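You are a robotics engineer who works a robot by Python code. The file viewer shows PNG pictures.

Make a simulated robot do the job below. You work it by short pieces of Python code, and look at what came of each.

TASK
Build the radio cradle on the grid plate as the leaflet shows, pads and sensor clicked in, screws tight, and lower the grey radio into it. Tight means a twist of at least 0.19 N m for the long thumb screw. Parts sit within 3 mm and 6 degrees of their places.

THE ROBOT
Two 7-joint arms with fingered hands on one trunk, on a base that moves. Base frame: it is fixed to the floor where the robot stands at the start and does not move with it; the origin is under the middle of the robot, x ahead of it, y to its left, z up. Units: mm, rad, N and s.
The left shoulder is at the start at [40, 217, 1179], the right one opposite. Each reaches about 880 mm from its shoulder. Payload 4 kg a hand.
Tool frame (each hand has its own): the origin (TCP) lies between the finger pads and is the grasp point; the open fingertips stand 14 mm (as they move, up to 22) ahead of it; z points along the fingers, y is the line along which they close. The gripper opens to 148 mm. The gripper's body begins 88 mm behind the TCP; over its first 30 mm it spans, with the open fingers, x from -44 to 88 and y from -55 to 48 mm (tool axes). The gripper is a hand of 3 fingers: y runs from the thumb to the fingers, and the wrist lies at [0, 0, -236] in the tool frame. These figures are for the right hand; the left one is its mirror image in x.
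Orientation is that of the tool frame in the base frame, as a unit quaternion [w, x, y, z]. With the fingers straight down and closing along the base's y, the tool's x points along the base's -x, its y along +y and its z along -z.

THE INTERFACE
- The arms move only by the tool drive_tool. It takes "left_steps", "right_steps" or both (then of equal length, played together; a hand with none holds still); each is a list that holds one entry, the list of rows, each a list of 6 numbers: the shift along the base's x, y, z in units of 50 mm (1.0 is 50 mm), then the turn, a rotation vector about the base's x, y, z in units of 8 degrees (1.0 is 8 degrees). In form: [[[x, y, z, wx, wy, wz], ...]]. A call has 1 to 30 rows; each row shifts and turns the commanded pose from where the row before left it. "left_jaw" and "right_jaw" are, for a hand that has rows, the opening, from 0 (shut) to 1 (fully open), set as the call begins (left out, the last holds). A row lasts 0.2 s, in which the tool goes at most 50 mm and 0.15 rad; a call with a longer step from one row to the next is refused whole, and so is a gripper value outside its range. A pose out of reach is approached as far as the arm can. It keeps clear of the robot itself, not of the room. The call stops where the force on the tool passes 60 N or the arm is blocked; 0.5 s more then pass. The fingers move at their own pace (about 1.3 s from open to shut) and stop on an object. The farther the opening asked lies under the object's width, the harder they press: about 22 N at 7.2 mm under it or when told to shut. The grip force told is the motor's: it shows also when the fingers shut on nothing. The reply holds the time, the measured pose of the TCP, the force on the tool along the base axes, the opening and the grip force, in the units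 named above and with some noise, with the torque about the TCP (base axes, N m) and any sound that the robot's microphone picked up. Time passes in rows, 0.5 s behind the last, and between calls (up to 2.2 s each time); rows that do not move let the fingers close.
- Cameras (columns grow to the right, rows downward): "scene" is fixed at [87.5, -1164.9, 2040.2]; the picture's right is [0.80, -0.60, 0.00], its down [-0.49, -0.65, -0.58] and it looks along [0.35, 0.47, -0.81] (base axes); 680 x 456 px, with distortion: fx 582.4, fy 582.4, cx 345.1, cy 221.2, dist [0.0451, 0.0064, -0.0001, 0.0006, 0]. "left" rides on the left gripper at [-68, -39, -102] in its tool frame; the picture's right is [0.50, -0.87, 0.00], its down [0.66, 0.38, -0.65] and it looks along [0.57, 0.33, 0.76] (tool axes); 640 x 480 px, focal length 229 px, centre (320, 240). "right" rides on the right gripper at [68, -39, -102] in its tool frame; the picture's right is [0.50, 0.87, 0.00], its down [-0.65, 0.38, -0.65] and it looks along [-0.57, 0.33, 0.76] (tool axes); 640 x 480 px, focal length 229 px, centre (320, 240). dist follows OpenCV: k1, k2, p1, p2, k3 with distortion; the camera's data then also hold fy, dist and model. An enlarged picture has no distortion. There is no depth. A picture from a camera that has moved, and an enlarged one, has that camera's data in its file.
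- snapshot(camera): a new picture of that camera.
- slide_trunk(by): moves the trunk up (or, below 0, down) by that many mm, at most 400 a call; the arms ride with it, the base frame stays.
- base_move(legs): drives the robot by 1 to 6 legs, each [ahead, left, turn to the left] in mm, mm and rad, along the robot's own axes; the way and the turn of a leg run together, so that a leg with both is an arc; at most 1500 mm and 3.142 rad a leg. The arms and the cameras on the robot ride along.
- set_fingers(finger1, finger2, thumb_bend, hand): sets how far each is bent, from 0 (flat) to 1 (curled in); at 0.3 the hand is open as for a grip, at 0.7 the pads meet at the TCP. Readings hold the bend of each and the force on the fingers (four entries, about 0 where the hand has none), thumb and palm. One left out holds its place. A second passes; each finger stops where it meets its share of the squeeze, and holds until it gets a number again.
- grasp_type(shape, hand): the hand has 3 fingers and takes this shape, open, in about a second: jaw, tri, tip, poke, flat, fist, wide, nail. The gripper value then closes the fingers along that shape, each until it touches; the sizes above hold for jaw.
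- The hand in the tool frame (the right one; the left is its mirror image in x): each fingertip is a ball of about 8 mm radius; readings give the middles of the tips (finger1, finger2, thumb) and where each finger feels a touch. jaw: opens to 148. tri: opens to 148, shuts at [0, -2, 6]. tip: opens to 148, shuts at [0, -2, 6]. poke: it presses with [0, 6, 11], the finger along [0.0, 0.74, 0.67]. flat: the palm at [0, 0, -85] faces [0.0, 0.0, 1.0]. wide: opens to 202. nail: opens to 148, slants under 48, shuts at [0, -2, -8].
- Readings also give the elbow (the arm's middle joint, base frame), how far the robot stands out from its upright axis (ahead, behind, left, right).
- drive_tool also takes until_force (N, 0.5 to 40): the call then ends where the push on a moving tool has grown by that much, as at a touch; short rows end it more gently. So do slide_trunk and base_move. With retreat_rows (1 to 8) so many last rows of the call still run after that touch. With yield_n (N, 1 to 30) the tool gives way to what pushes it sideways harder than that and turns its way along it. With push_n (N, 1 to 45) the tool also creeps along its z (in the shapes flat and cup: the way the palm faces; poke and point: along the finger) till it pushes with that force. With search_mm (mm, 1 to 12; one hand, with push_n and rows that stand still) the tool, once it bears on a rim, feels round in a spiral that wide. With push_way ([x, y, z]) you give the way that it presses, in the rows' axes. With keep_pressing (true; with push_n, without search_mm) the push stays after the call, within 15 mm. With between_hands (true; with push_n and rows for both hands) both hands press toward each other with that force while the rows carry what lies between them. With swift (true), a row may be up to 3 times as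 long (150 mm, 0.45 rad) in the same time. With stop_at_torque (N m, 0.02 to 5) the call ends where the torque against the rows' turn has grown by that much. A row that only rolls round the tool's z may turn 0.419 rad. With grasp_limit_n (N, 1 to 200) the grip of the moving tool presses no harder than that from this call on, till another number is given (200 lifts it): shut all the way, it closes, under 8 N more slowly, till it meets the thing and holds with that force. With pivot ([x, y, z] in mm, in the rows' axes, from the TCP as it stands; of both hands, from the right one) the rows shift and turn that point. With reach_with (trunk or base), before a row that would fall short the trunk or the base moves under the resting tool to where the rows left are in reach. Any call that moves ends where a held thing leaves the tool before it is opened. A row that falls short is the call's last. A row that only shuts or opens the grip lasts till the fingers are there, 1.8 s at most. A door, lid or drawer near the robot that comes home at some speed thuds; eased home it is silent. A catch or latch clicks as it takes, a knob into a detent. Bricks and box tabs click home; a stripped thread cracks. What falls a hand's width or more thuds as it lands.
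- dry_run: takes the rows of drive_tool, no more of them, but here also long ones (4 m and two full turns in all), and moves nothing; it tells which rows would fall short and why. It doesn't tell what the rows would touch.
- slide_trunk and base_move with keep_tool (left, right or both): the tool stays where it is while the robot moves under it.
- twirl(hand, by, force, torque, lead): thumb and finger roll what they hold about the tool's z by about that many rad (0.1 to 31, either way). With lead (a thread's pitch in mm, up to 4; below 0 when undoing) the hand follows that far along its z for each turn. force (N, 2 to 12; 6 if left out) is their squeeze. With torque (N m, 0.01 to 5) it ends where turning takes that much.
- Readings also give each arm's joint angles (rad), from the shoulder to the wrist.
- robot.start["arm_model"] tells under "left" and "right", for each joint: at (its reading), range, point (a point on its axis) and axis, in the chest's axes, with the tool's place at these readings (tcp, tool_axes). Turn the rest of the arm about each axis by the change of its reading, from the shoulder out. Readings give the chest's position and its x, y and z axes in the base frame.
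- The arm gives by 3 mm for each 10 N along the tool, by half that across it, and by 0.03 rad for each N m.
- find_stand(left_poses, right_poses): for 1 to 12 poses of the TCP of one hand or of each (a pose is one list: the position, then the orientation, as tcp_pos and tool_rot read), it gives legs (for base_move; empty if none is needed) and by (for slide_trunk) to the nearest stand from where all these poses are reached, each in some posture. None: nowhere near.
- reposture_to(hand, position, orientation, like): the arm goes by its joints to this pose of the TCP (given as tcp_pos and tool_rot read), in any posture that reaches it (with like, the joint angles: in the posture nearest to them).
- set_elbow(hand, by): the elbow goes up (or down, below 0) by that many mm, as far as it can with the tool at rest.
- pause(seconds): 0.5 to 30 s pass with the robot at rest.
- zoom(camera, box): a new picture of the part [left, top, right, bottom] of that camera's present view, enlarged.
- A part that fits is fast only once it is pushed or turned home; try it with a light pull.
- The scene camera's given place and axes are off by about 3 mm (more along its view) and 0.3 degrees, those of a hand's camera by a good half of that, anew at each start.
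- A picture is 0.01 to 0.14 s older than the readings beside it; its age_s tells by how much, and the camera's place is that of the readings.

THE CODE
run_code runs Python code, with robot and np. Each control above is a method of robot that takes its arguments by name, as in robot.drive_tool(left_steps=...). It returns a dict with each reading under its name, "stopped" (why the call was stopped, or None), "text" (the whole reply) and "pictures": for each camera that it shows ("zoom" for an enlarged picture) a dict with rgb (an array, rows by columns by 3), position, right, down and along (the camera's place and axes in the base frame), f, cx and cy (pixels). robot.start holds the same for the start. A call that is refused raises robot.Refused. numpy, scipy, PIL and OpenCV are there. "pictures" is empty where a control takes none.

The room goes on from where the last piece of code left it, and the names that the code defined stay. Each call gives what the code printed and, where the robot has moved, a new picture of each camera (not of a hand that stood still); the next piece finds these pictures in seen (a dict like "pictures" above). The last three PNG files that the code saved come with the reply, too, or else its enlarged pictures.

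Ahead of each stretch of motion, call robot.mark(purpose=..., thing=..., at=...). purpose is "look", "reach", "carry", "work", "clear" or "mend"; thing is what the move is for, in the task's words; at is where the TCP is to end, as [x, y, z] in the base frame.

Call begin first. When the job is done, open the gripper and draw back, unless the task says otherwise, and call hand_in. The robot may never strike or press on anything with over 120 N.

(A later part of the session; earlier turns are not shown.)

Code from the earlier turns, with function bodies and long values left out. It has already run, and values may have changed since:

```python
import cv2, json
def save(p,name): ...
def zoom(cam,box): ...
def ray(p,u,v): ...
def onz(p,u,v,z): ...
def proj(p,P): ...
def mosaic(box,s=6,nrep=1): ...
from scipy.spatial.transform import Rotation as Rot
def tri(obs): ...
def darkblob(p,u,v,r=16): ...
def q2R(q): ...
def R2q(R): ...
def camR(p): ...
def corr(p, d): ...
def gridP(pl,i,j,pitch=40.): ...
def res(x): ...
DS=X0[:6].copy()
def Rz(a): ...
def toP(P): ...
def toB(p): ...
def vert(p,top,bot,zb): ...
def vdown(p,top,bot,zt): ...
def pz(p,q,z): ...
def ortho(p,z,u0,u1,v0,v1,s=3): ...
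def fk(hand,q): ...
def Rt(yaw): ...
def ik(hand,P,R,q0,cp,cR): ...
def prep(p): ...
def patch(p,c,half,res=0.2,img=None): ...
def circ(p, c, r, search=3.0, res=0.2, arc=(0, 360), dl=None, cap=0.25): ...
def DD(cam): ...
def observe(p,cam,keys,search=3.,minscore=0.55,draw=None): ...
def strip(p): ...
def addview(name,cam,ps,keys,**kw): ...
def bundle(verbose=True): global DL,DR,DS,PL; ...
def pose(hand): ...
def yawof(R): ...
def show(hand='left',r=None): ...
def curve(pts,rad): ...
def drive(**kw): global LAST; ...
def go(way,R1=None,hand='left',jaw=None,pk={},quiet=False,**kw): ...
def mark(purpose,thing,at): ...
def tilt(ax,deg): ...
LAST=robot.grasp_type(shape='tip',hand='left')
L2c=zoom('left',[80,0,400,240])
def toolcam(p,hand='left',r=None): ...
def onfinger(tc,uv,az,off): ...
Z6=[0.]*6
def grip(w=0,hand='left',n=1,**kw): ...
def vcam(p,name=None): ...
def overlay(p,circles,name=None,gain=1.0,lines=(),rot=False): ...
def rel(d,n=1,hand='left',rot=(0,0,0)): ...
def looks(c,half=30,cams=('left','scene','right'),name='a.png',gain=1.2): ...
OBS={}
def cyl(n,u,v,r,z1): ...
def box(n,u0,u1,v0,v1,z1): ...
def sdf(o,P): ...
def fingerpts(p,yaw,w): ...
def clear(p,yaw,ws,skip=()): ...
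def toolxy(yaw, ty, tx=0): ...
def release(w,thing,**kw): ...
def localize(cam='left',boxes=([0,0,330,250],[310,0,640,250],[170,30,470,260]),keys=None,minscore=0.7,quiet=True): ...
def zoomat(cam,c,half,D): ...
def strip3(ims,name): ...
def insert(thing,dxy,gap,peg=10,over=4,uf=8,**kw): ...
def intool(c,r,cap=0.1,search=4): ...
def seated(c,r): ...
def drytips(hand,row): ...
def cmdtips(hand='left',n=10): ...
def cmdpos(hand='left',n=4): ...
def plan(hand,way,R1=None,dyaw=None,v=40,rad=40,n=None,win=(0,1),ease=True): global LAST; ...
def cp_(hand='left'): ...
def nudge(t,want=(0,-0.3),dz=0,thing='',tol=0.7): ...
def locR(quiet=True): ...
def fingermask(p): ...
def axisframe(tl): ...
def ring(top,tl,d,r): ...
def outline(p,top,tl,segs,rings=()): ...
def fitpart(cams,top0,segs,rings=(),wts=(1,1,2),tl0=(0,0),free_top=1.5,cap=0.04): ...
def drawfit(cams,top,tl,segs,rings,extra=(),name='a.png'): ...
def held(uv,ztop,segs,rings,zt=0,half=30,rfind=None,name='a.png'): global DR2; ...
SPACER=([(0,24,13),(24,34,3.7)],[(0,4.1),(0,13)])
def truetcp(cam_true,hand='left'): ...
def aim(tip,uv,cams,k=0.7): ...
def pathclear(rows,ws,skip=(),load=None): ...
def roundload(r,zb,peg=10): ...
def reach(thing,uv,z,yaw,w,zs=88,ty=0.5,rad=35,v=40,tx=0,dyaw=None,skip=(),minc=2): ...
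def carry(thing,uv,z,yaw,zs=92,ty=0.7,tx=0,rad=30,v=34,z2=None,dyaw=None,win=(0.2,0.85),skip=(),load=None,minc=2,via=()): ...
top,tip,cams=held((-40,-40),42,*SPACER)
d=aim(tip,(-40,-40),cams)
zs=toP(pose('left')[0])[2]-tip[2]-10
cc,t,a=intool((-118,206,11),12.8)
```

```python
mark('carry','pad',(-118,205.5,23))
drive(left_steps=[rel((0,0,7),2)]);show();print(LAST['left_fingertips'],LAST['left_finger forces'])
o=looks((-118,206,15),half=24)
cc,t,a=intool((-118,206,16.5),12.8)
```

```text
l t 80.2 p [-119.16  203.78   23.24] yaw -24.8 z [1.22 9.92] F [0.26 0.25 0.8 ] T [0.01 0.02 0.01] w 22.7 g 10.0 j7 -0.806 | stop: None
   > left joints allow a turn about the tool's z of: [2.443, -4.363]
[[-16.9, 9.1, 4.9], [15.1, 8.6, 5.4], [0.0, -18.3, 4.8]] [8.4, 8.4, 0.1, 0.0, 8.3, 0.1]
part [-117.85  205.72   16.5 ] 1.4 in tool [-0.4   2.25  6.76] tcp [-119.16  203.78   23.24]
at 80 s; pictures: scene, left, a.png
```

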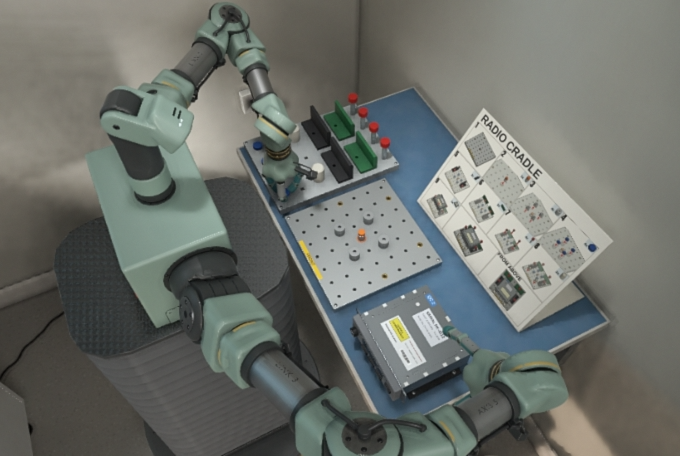

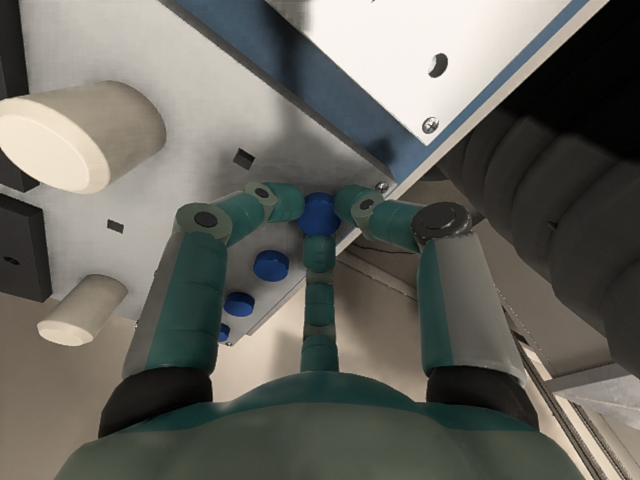

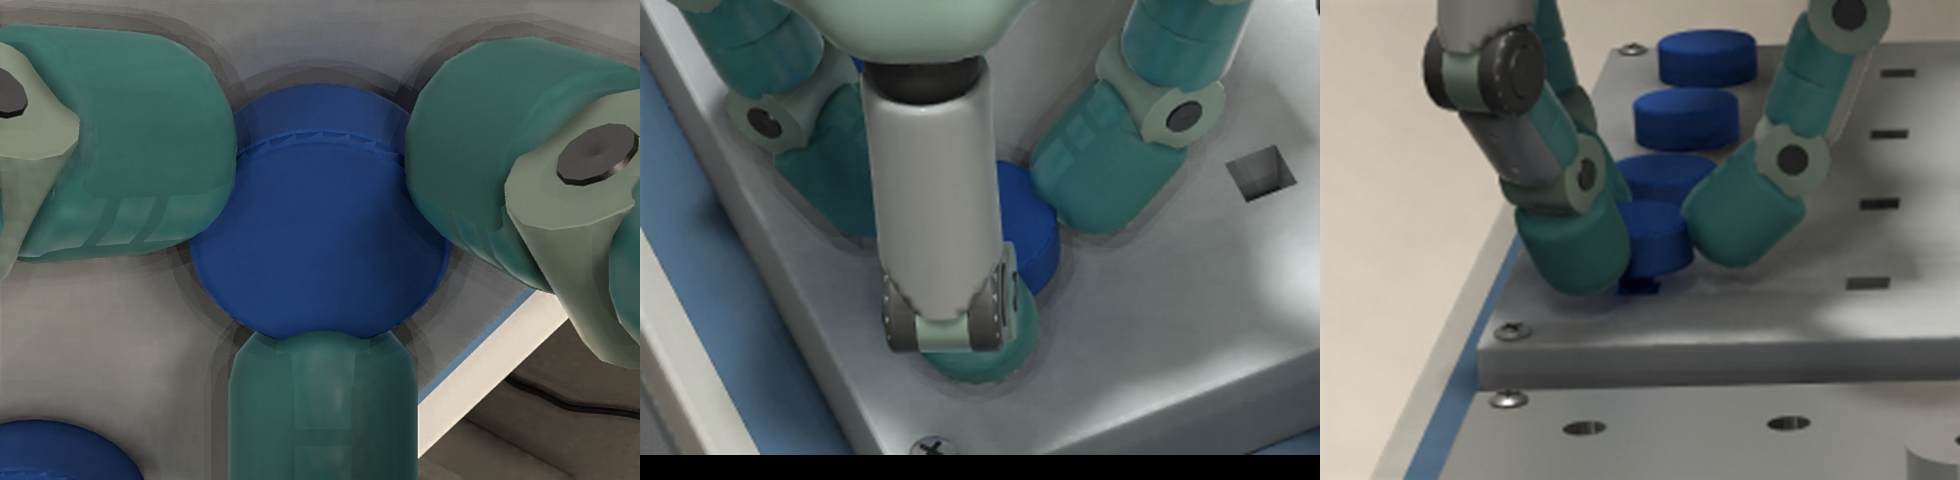

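```python
del OBS['pad0']
carry('pad',(40,40),57,-20,zs=72,load=roundload(13,15),rad=28,via=[(-60,110,72)],ty=0.7,tx=0.5)
PAD=([(0.5,9,13),(9,17,3.7)],[(0.5,12.8)])
top,tip,cams=held((40,40),51,*PAD,zt=24,half=26)
for c in cams: print(circ(c,np.array([40,40,24.]),4.1,search=2,cap=.1))
```

```text
clear (8.0, 'load-S1', 10) 11
l t 82.9 p [40.94 38.94 56.44] yaw -19.9 z [ 3.67 -4.31] F [ 0.67  0.23 -0.4 ] T [ 0.02 -0.01 -0.03] w 22.5 g 10.0 j7 -0.97 | stop: None
   > left joints allow a turn about the tool's z of: [2.094, -4.538]
loc 28 [-0.59 -0.25  0.94 -0.47 -0.72  0.41] 0.18886761217807232
locR 23 [-0.07 -1.02  0.71  0.85 -1.2  -0.9 ] 0.32
left [40.39 39.98 51.  ] 1.83 scene [41.86 39.81 51.  ] 0.76
top [41.24 38.85 52.92] tip [41.4  38.87 35.92] lean deg [0.54 0.06] score 290 top in tool [-0.3   0.03  3.52] cmd-meas [-0.55  0.11  0.48]
(array([39.59, 39.38, 24.  ]), np.float64(1.213113256295522))
(None, 0)
(array([39.48, 40.6 , 24.  ]), np.float64(1.7307399104038874))
at 83 s; pictures: scene, left, a.png
```

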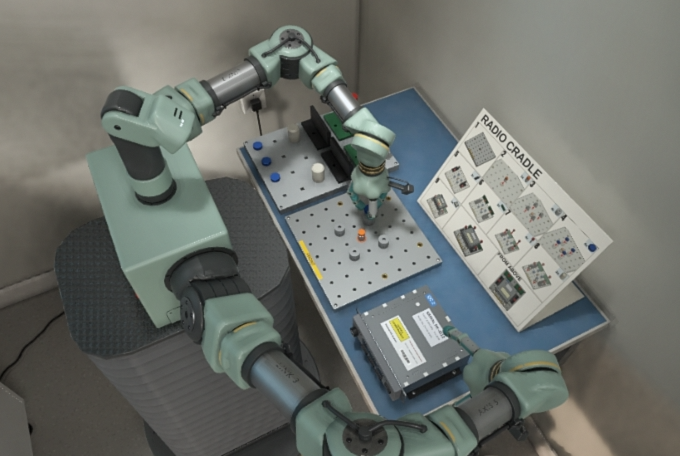

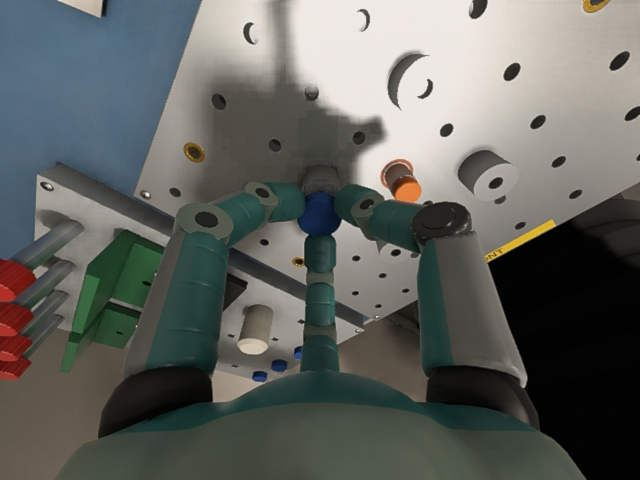

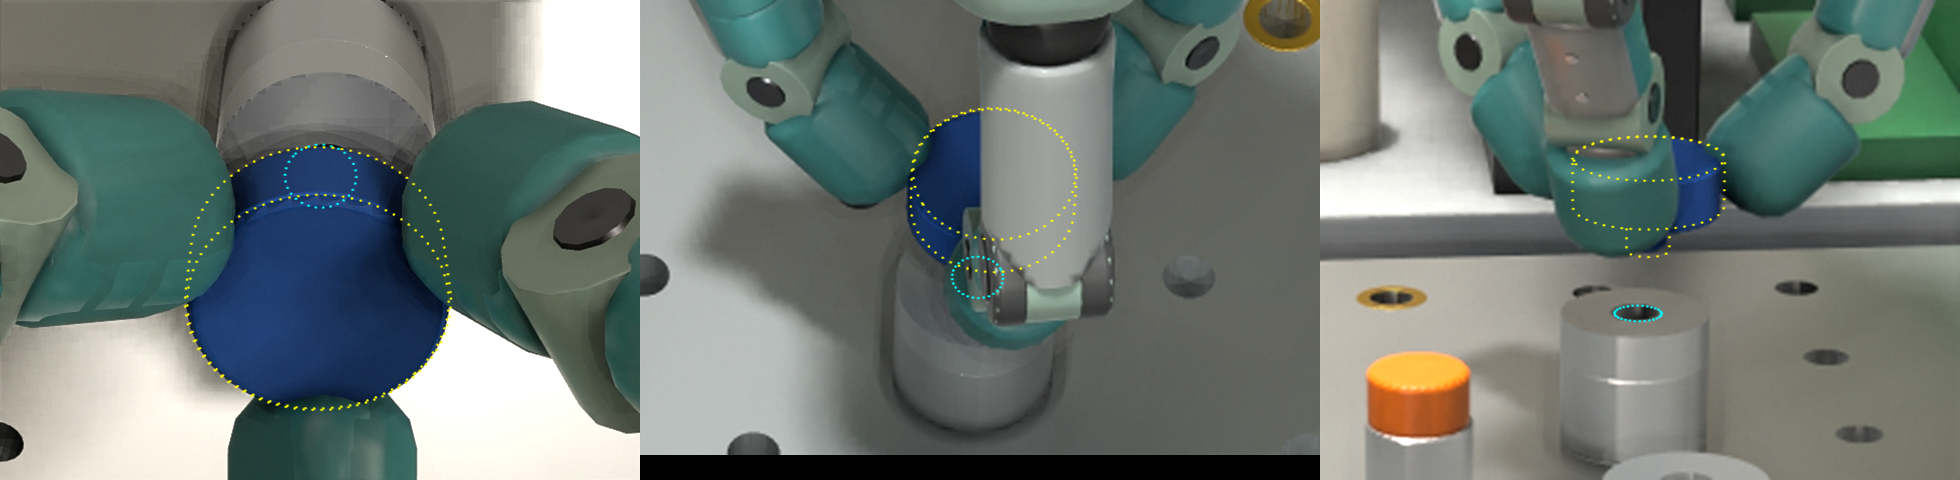

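```python
d=aim(np.array([41.05,39.15,0]),(39.6,39.4),cams,k=0.5)
insert('pad',d,19.5,peg=8,over=5,uf=10)
print(LAST['left_fingertips'],LAST['left_finger forces'])
o=looks((40,40,28),half=24)
```

```text
true tcp [41.15 39.74 55.6 ] read [40.94 38.94 56.44] cmd-true [-0.77 -0.69  1.32] shift [-1.06  0.6 ]
l t 84.6 p [38.77 40.16 39.34] yaw -19.9 z [ 7.66 -4.63] F [0.8  1.17 9.7 ] T [-0.01  0.03 -0.01] w 22.8 g 9.4 j7 -0.953 | stop: None
   > left joints allow a turn about the tool's z of: [2.094, -4.538]
   > heard: snap
   seat expected at z 36.9
[[-15.8, 9.1, 4.6], [15.1, 8.6, 5.4], [0.0, -18.3, 4.8]] [10.3, 9.6, 0.0, 0.0, 9.8, 0.0]
at 85 s; pictures: scene, left, a.png
```

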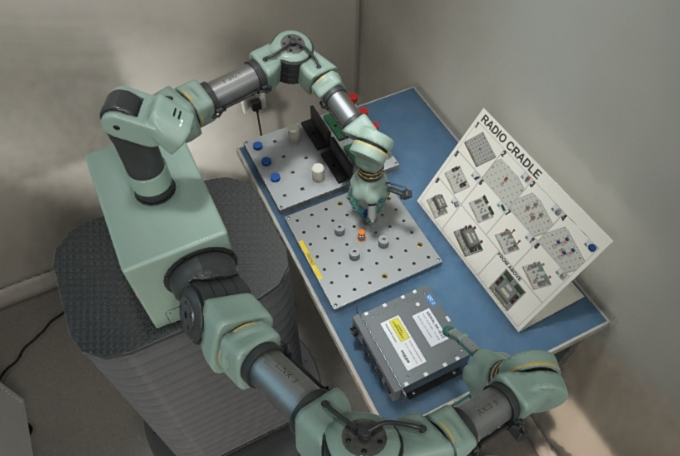

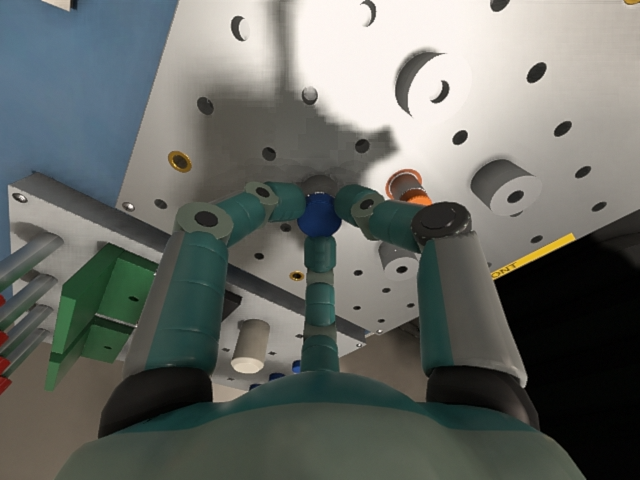

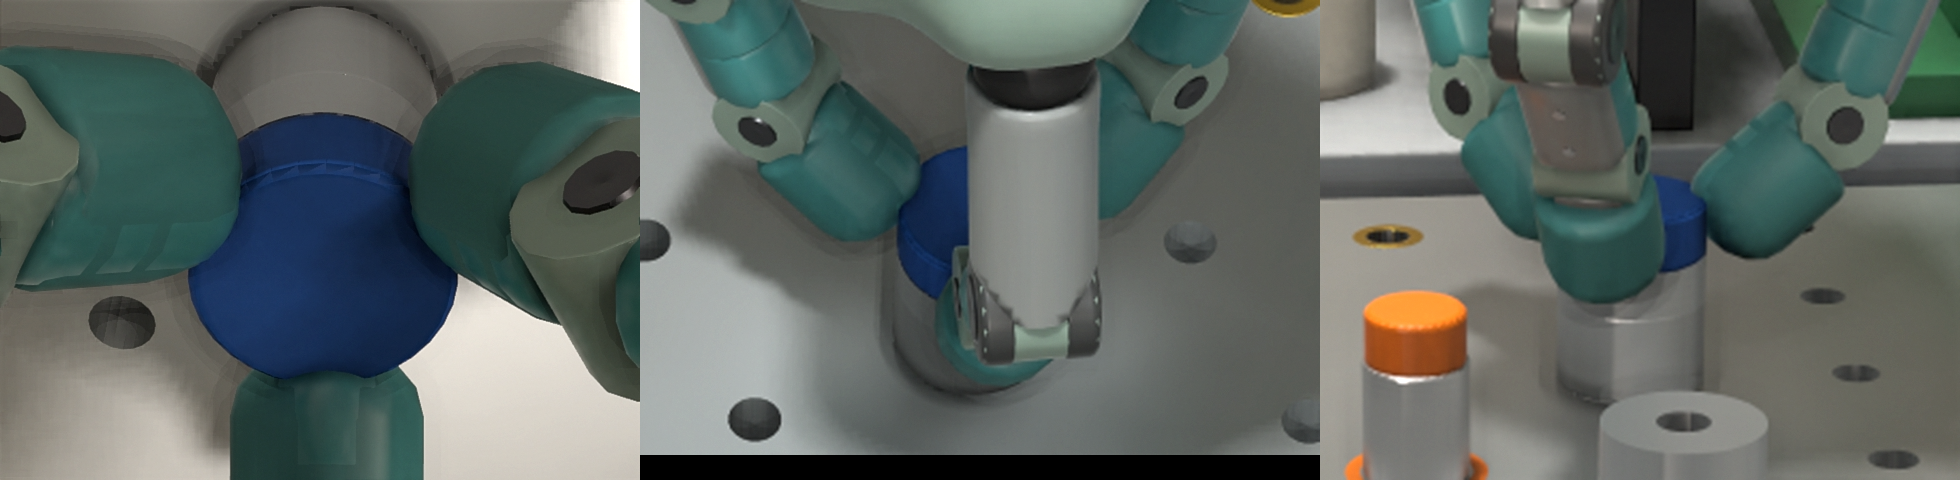

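```python
def release(w,thing,**kw):
    p=toP(pose('left')[0]);mark('clear',thing,p);dz=float(np.clip(p[2]-cp_()[2],0,8))
    drive(left_steps=[rel((0,0,dz))] if dz>2.5 else [[Z6]],left_jaw=w/148.,**kw)
def getpad(k,yaw,skip):
    v=206+63*k
    reach('pad',(-118,v),17.0,yaw,36,skip=['pad%d'%k]+skip,zs=68,ty=0.7,tx=0.5)
    cc,t,a=intool((-118,v,11),12.8)
    assert np.hypot(t[0]-.5,t[1]-.7)<3
    grip(0,push_n=2,grasp_limit_n=10);del OBS['pad%d'%k]
    assert 21<LAST['left_width']<26
release(36,'pad');show();cyl('S1',40,40,13,33)
getpad(1,30,['S1'])
b=seated((40,40,32.5),12.8)
carry('pad',(40,-40),55,30,zs=72,load=roundload(13,15,8),rad=28,via=[(-70,150,72)],ty=0.7,tx=0.5)
top,tip,cams=held((40,-40),50.5,*PAD,zt=24,half=26)
for c in cams: print(circ(c,np.array([40,-40,24.]),4.1,search=2,cap=.1))
```

```text
l t 85.4 p [40.36 39.85 38.34] yaw -19.9 z [ 5.66 -4.47] F [0.34 0.37 0.2 ] T [-0.01 -0.02  0.04] w 31.5 g 0.1 j7 -0.953 | stop: None
   > left joints allow a turn about the tool's z of: [2.094, -4.538]
clear (13.2, 'post0', 5) 11
l t 88.3 p [-118.51  269.26   16.44] yaw 29.9 z [-3.75 -1.39] F [ 0.05 -0.8   0.6 ] T [ 0.02 -0.01 -0.02] w 36.9 g 0.1 j7 -0.159 | stop: None
   > left joints allow a turn about the tool's z of: [3.142, -3.665]
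part [-118.5  268.6   11. ] 1.74 in tool [ 0.29 -0.58  5.44] tcp [-118.51  269.26   16.44]
l t 90.5 p [-118.61  269.24   17.34] yaw 29.9 z [-3.75 -1.39] F [-0.57  0.3   1.5 ] T [-0.01  0.03  0.02] w 22.8 g 10.1 j7 -0.157 | stop: None
   > left joints allow a turn about the tool's z of: [3.142, -3.665]
   tips [[-16.7, 9.2, 5.0], [16.0, 9.8, 5.2], [0.3, -18.0, 5.6]] [7.9, 8.5, 0.0, 0.0, 8.0, 0.1]
seat check [39.98 40.05 32.5 ] 2.05
clear (8.0, 'load-S2', 13) 14
l t 93.9 p [ 41.13 -40.02  55.94] yaw 29.9 z [-1.88 -0.7 ] F [0.26 0.25 0.1 ] T [ 0.04 -0.   -0.02] w 23.5 g 6.7 j7 -0.127 | stop: None
   > left joints allow a turn about the tool's z of: [2.967, -3.491]
loc 30 [ 0.24  1.47 -0.39 -2.78 -0.57 -1.03] 0.2746529041932585
locR 21 [ 0.   -0.93  0.96  0.96 -1.09 -0.85] 0.36
left [ 42.47 -39.    50.5 ] 1.77 scene [ 41.92 -39.21  50.5 ] 1.46
top [ 41.97 -38.93  50.11] tip [ 41.99 -38.85  33.11] lean deg [0.08 0.27] score 316 top in tool [-1.28  0.52  5.83] cmd-meas [-0.27 -0.16 -1.02]
(array([ 41.81, -38.6 ,  24.  ]), np.float64(0.8886091281349461))
(array([ 39.48, -40.43,  24.  ]), np.float64(1.4423502448946237))
(array([ 39.57, -39.2 ,  24.  ]), np.float64(1.5834091891845068))
at 94 s; pictures: scene, left, a.png
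```

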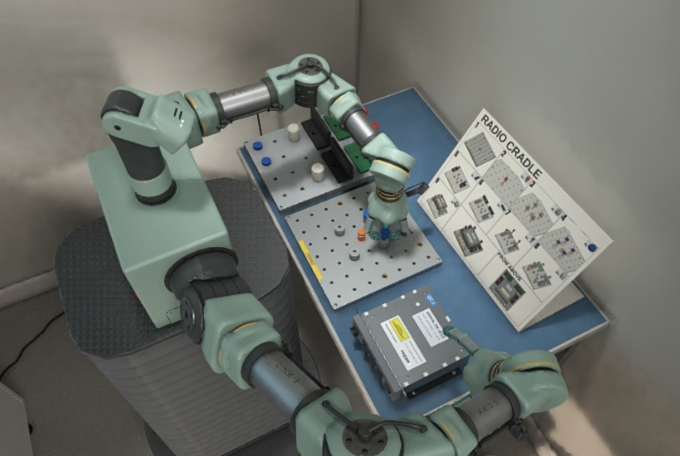

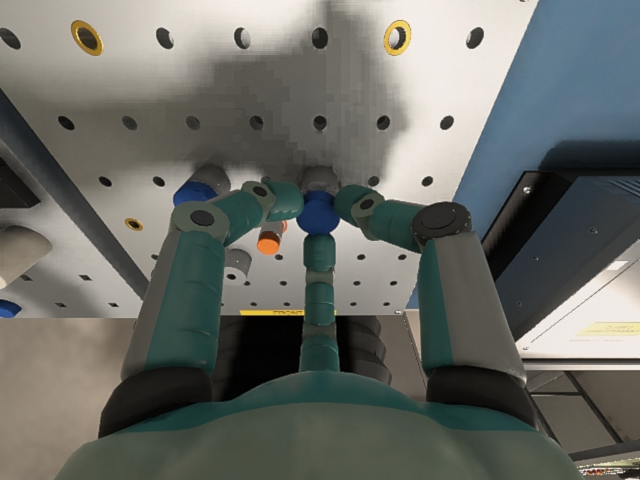

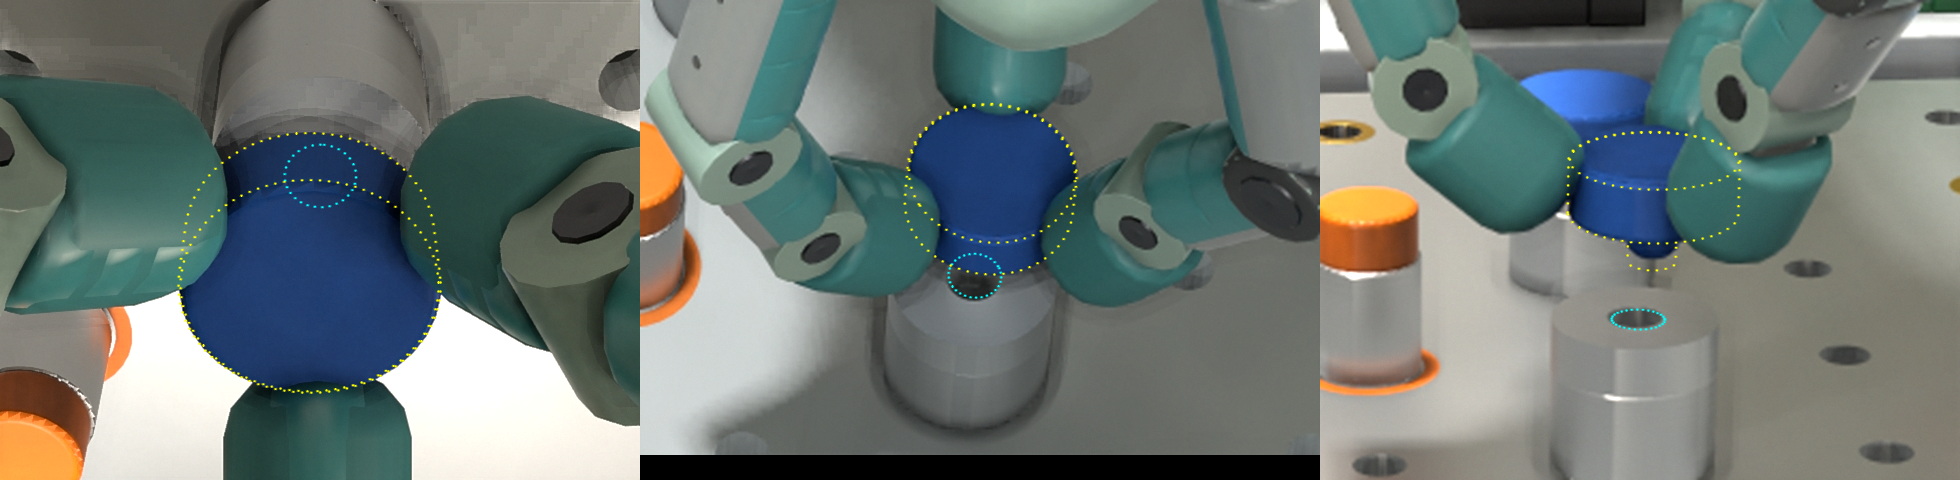

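```python
PAD=([(0.5,9,13),(9,15,3.7)],[(0.5,12.8)])
d=aim(tip,(39.55,-40.3),cams,k=0.5)
insert('pad',d,top[2]-33,peg=6,over=5,uf=10)
if 'snap' in LAST['text']:
    release(36,'pad');cyl('S2',40,-40,13,33)
    getpad(2,30,['S2'])
    b=seated((40,-40,32.5),12.8)
    carry('pad',(-40,-40),54,40,zs=72,load=roundload(13,15,6),rad=28,via=[(-95,150,72)],ty=0.7,tx=0.)
    top,tip,cams=held((-40,-40),49,*PAD,zt=24,half=26)
    for c in cams: print(circ(c,np.array([-40,-40,24.]),4.1,search=2,cap=.1))
```

```text
true tcp [ 39.99 -40.18  57.42] read [ 41.13 -40.02  55.94] cmd-true [ 0.86 -0.01 -2.5 ] shift [-2.87 -1.45]
l t 96.1 p [ 39.03 -42.35  38.94] yaw 29.9 z [ 0.7  -1.88] F [0.16 0.74 3.4 ] T [ 0.04  0.03 -0.03] w 24.1 g 9.8 j7 -0.105 | stop: stopped in row 6 (left hand): the force on the tool changed by as much as was asked; the commanded pose now lies on the row's line, as far along as the tool got
   > left joints allow a turn about the tool's z of: [2.967, -3.491]
   > heard: snap
   > stopped in row 6 (left hand): the force on the tool changed by as much as was asked; the commanded pose now lies on the row's line, as far along as the tool got
   seat expected at z 38.8
clear (13.0, 'post0', 7) 14
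l t 101.0 p [-117.07  331.12   18.64] yaw 30.2 z [-0.7   1.87] F [-0.45 -0.29  1.  ] T [ 0.   -0.02 -0.04] w 37.7 g 0.0 j7 -0.391 | stop: None
   > left joints allow a turn about the tool's z of: [2.793, -3.491]
part [-117.94  331.66   11.  ] 1.78 in tool [0.48 0.89 7.64] tcp [-117.07  331.12   18.64]
l t 103.0 p [-116.97  331.14   18.14] yaw 30.2 z [-0.7   1.87] F [ 0.7  -0.48  3.4 ] T [ 0.05  0.06 -0.03] w 21.2 g 10.1 j7 -0.391 | stop: None
   > left joints allow a turn about the tool's z of: [2.793, -3.491]
   tips [[-15.1, 9.4, 5.8], [17.2, 8.8, 5.6], [-0.5, -18.0, 6.3]] [9.4, 11.9, 0.1, 0.0, 9.0, 0.1]
seat check [ 39.92 -39.99  32.5 ] 2.15
clear (9.0, 'load-S4', 14) 15
l t 106.5 p [-39.55 -41.35  53.64] yaw 40.0 z [1.81 0.86] F [ 0.02 -0.1  -0.2 ] T [ 0.03 -0.03 -0.03] w 21.4 g 9.7 j7 0.307 | stop: None
   > left joints allow a turn about the tool's z of: [3.491, -3.142]
loc 29 [-0.33 -0.15  0.16  0.98 -1.67 -0.55] 0.2348787360453845
locR 26 [-0.12 -1.19  0.77  0.71 -1.07 -0.66] 0.35
left [-40.52 -40.92  49.  ] 1.76 scene [-40.88 -41.15  49.  ] 1.4
top [-40.52 -41.13  48.99] tip [-40.83 -40.73  34.  ] lean deg [-1.18  1.53] score 360 top in tool [0.61 0.79 4.65] cmd-meas [-0.32  0.75  0.23]
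(array([-39.54, -40.33,  24.  ]), np.float64(1.103474465260903))
(None, 0)
(array([-39.92, -39.55,  24.  ]), np.float64(1.9269626299540201))
at 107 s; pictures: scene, left, a.png
```

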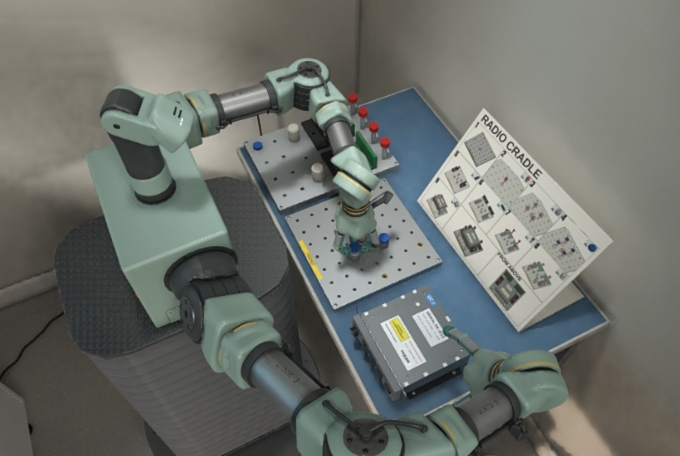

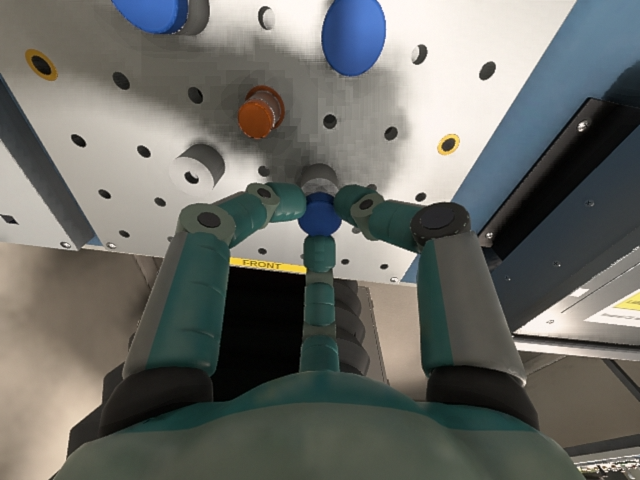

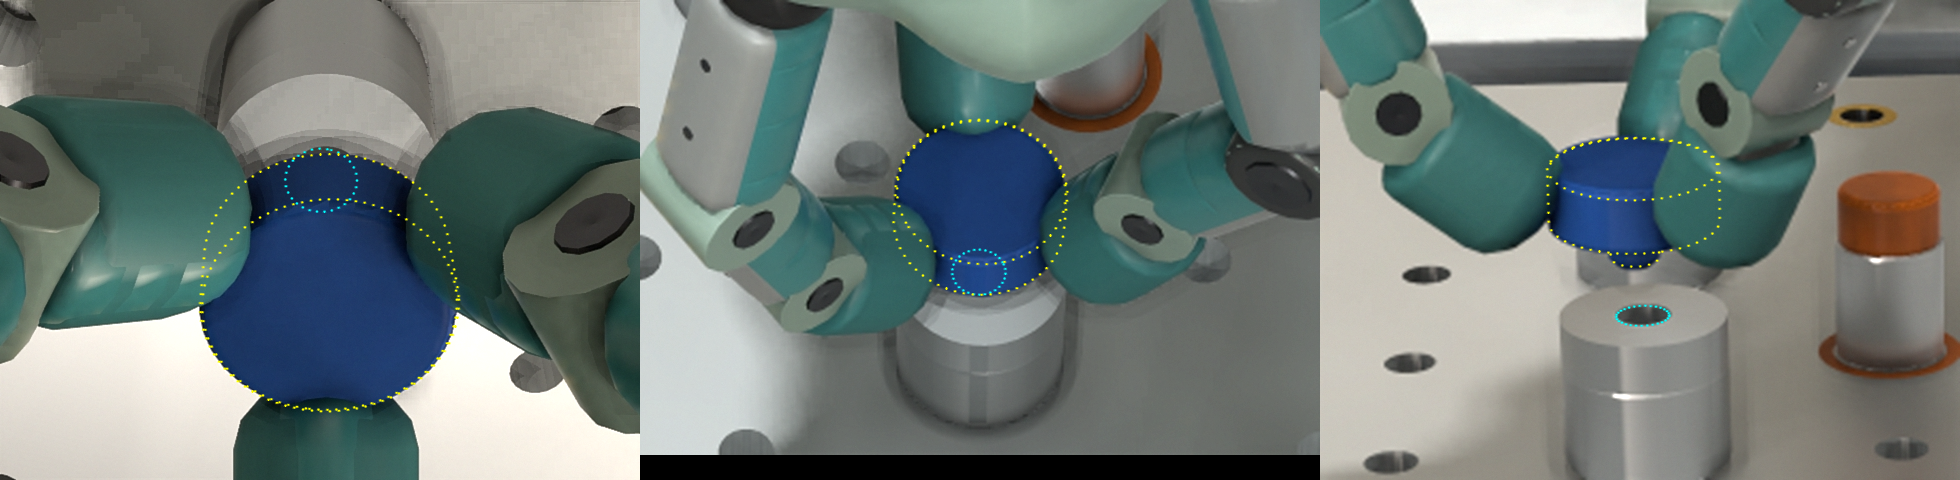

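```python
d=aim(tip,(-39.75,-40.35),cams,k=0.5)
insert('pad',d,top[2]-33,peg=6,over=5,uf=10)
if 'snap' in LAST['text']:
    release(36,'pad');cyl('S4',-40,-40,13,33)
    getpad(3,30,['S4'])
    b=seated((-40,-40,32.5),12.8)
    carry('pad',(-40.4,39.5),54,30,zs=72,load=roundload(13,15,6),rad=28,via=[(-95,190,72)],ty=0.7,tx=0.)
    top,tip,cams=held((-40,40),49,*PAD,zt=24,half=26)
    for c in cams: print(circ(c,np.array([-40,40,24.]),4.1,search=2,cap=.1))
```

```text
true tcp [-39.54 -40.79  53.35] read [-39.55 -41.35  53.64] cmd-true [-0.34  0.19  0.53] shift [1.24 0.28]
l t 108.6 p [-38.11 -40.36  37.84] yaw 40.0 z [ 2.66 -0.95] F [-1.08  0.3   3.6 ] T [0.03 0.02 0.02] w 21.9 g 10.4 j7 0.307 | stop: stopped in row 6 (left hand): the force on the tool changed by as much as was asked; the commanded pose now lies on the row's line, as far along as the tool got
   > left joints allow a turn about the tool's z of: [3.491, -3.142]
   > heard: snap
   > stopped in row 6 (left hand): the force on the tool changed by as much as was asked; the commanded pose now lies on the row's line, as far along as the tool got
   seat expected at z 37.7
clear (16.3, 'sensor', 0) 15
l t 113.4 p [-116.2   395.42   17.94] yaw 30.1 z [-1.17 -2.57] F [ 0.29  0.06 -0.4 ] T [0.01 0.02 0.  ] w 36.6 g 0.0 j7 -0.661 | stop: None
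   > left joints allow a turn about the tool's z of: [2.269, -3.665]
part [-119.33  394.06   11.  ] 1.68 in tool [3.37 0.4  6.95] tcp [-116.2   395.42   17.94]
l t 115.5 p [-116.84  395.61   17.14] yaw 30.2 z [-3.04 -3.27] F [-0.68  0.38  1.5 ] T [-0.04  0.04  0.  ] w 21.4 g 9.5 j7 -0.661 | stop: None
   > left joints allow a turn about the tool's z of: [2.269, -3.665]
   tips [[-14.9, 7.5, 5.0], [16.4, 9.8, 6.2], [-0.1, -17.8, 6.1]] [8.3, 11.3, 0.1, 0.0, 8.8, 0.0]
seat check [-39.33 -40.04  32.5 ] 2.17
clear (9.0, 'load-S3', 14) 15
l t 119.1 p [-40.04  39.18  54.94] yaw 29.8 z [3.75 1.39] F [-0.41  0.02 -1.3 ] T [-0.    0.01 -0.04] w 21.3 g 7.4 j7 0.096 | stop: None
   > left joints allow a turn about the tool's z of: [3.316, -3.316]
loc 28 [-0.56 -0.99  0.67 -0.31 -0.58 -0.99] 0.19553807372229992
locR 24 [-0.05 -0.92  0.82  0.97 -1.05 -0.81] 0.3
left [-40.35  38.61  49.  ] 1.81 scene [-40.76  38.47  49.  ] 1.38
top [-40.41  38.51  49.02] tip [-40.89  38.87  34.03] lean deg [-1.83  1.39] score 349 top in tool [ 0.68 -0.4   5.92] cmd-meas [ 0.14 -0.64 -1.02]
(array([-40.59,  41.61,  24.  ]), np.float64(1.0041131069262823))
(array([-40.63,  39.17,  24.  ]), np.float64(1.2159054302920898))
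(array([-40.77,  40.43,  24.  ]), np.float64(2.125478720664978))
at 119 s; pictures: scene, left, a.png
```

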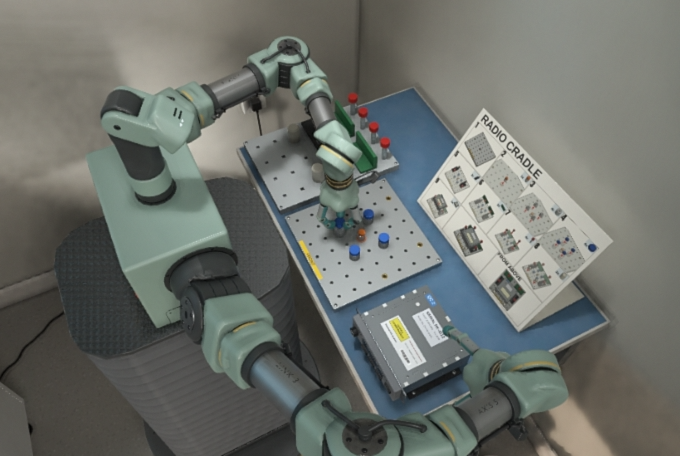

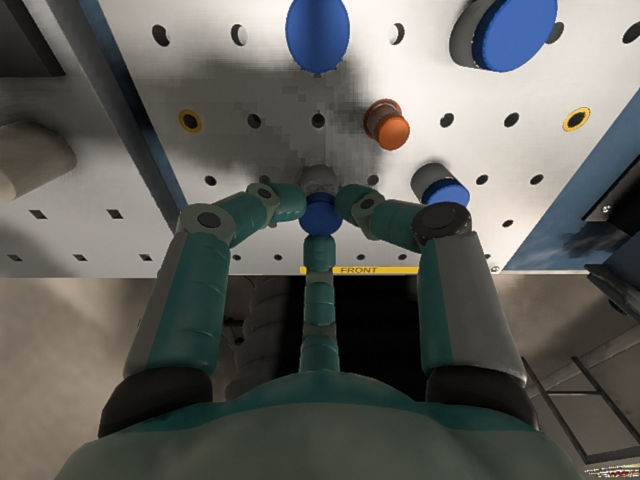

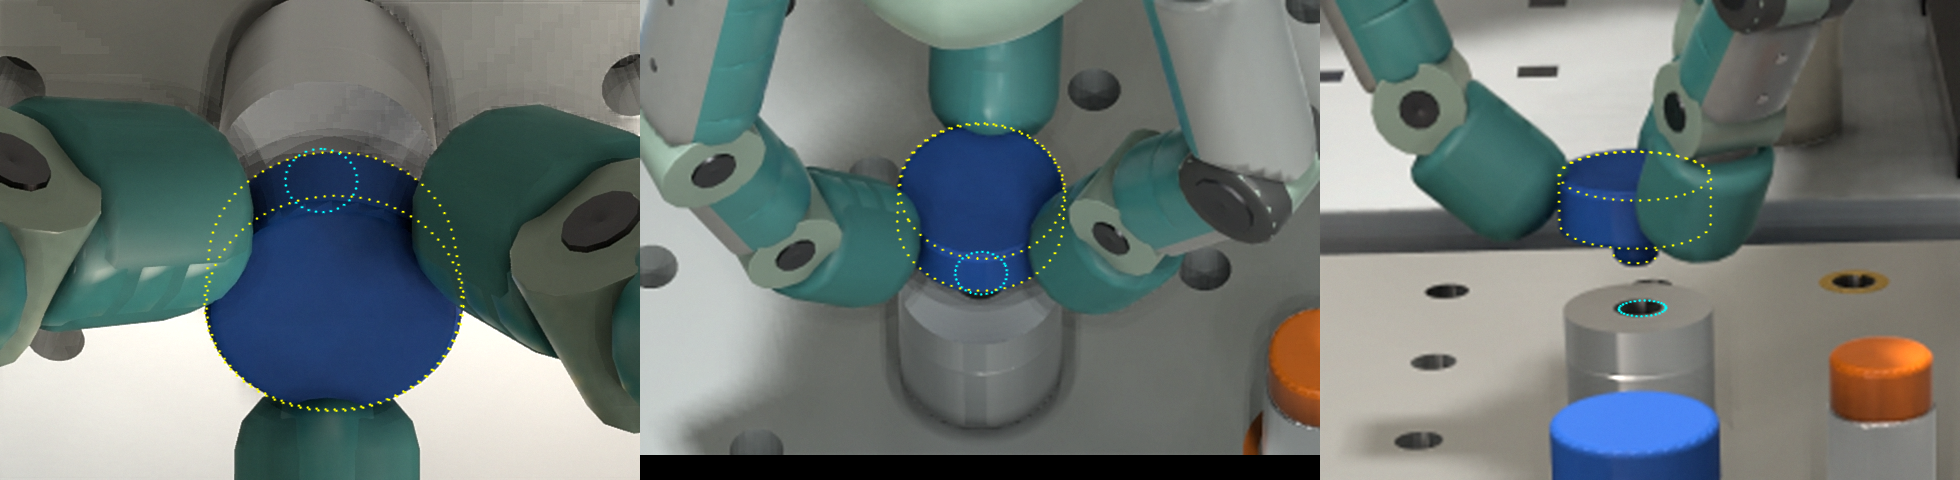

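```python
d=aim(tip,(-40.55,39.4),cams,k=0.5)
insert('pad',d,top[2]-33,peg=6,over=5,uf=10)
cyl('S3',-40,40,13,33)
def bracket_lines(hole,ang,L,wo,wi,H,ch,zb,ft=10,tl=None):
    # local: a from the hole toward the inner face, b along the length
    prof=[(-14,0),(-14,ft),(wo,ft),(wo,H),(wi-ch[0],H),(wi,H-ch[1]),(wi,0),(-14,0)]
    R=Rz(np.radians(ang)) if tl is None else Rot.from_rotvec(tl).as_matrix()@Rz(np.radians(ang))
    T=lambda a,b,z: np.array([hole[0],hole[1],zb])+R@np.array([a,b,z])
    ls=[[T(a,s*L/2,z) for a,z in prof] for s in (-1,1)]+[[T(a,-L/2,z),T(a,L/2,z)] for a,z in prof[:-1]]
    return ls
DR2=locR()
zs_=zoomat('scene',(85,225,25),75,DS);zr_=zoomat('right',(85,200,25),70,DR2)
BLK=dict(L=112,wo=15,wi=29,H=53,ch=(5,6));GRN=dict(L=104,wo=23,wi=35,H=44,ch=(3,4))
ls=bracket_lines((38,234),0,zb=2,**BLK)+bracket_lines((106,234),0,zb=2,**GRN)
def big(p,k=2):
    q=dict(strip(p));q['rgb']=cv2.resize(p['rgb'],None,fx=k,fy=k,interpolation=cv2.INTER_CUBIC);q['f']=p['f']*k;q['cx']=(p['cx']+.5)*k-.5;q['cy']=(p['cy']+.5)*k-.5;return q
def gam(p,g=0.55):
    q=dict(strip(p));q['rgb']=(255*(p['rgb']/255.)**g).astype(np.uint8);return q
overlay(gam(big(zs_)),[],'a.png',lines=ls);overlay(gam(big(zr_)),[],'b.png',lines=ls,rot=True)
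overlay(gam(big(vcam(L2c,'L2'))),[],'c.png',lines=bracket_lines((38,366),0,zb=2,**BLK)+bracket_lines((106,366),0,zb=2,**GRN)+ls)
```

```text
true tcp [-39.76  39.83  53.81] read [-40.04  39.18  54.94] cmd-true [-0.15 -1.28  0.11] shift [0.41 1.17]
l t 121.3 p [-39.27  39.94  37.64] yaw 29.7 z [1.88 0.69] F [0.43 1.51 4.  ] T [ 0.02 -0.01 -0.04] w 21.7 g 10.4 j7 0.101 | stop: stopped in row 6 (left hand): the force on the tool changed by as much as was asked; the commanded pose now lies on the row's line, as far along as the tool got
   > left joints allow a turn about the tool's z of: [3.316, -3.316]
   > heard: snap
   > stopped in row 6 (left hand): the force on the tool changed by as much as was asked; the commanded pose now lies on the row's line, as far along as the tool got
   seat expected at z 38.9
at 121 s; pictures: scene, left, a.png, b.png, c.png
```

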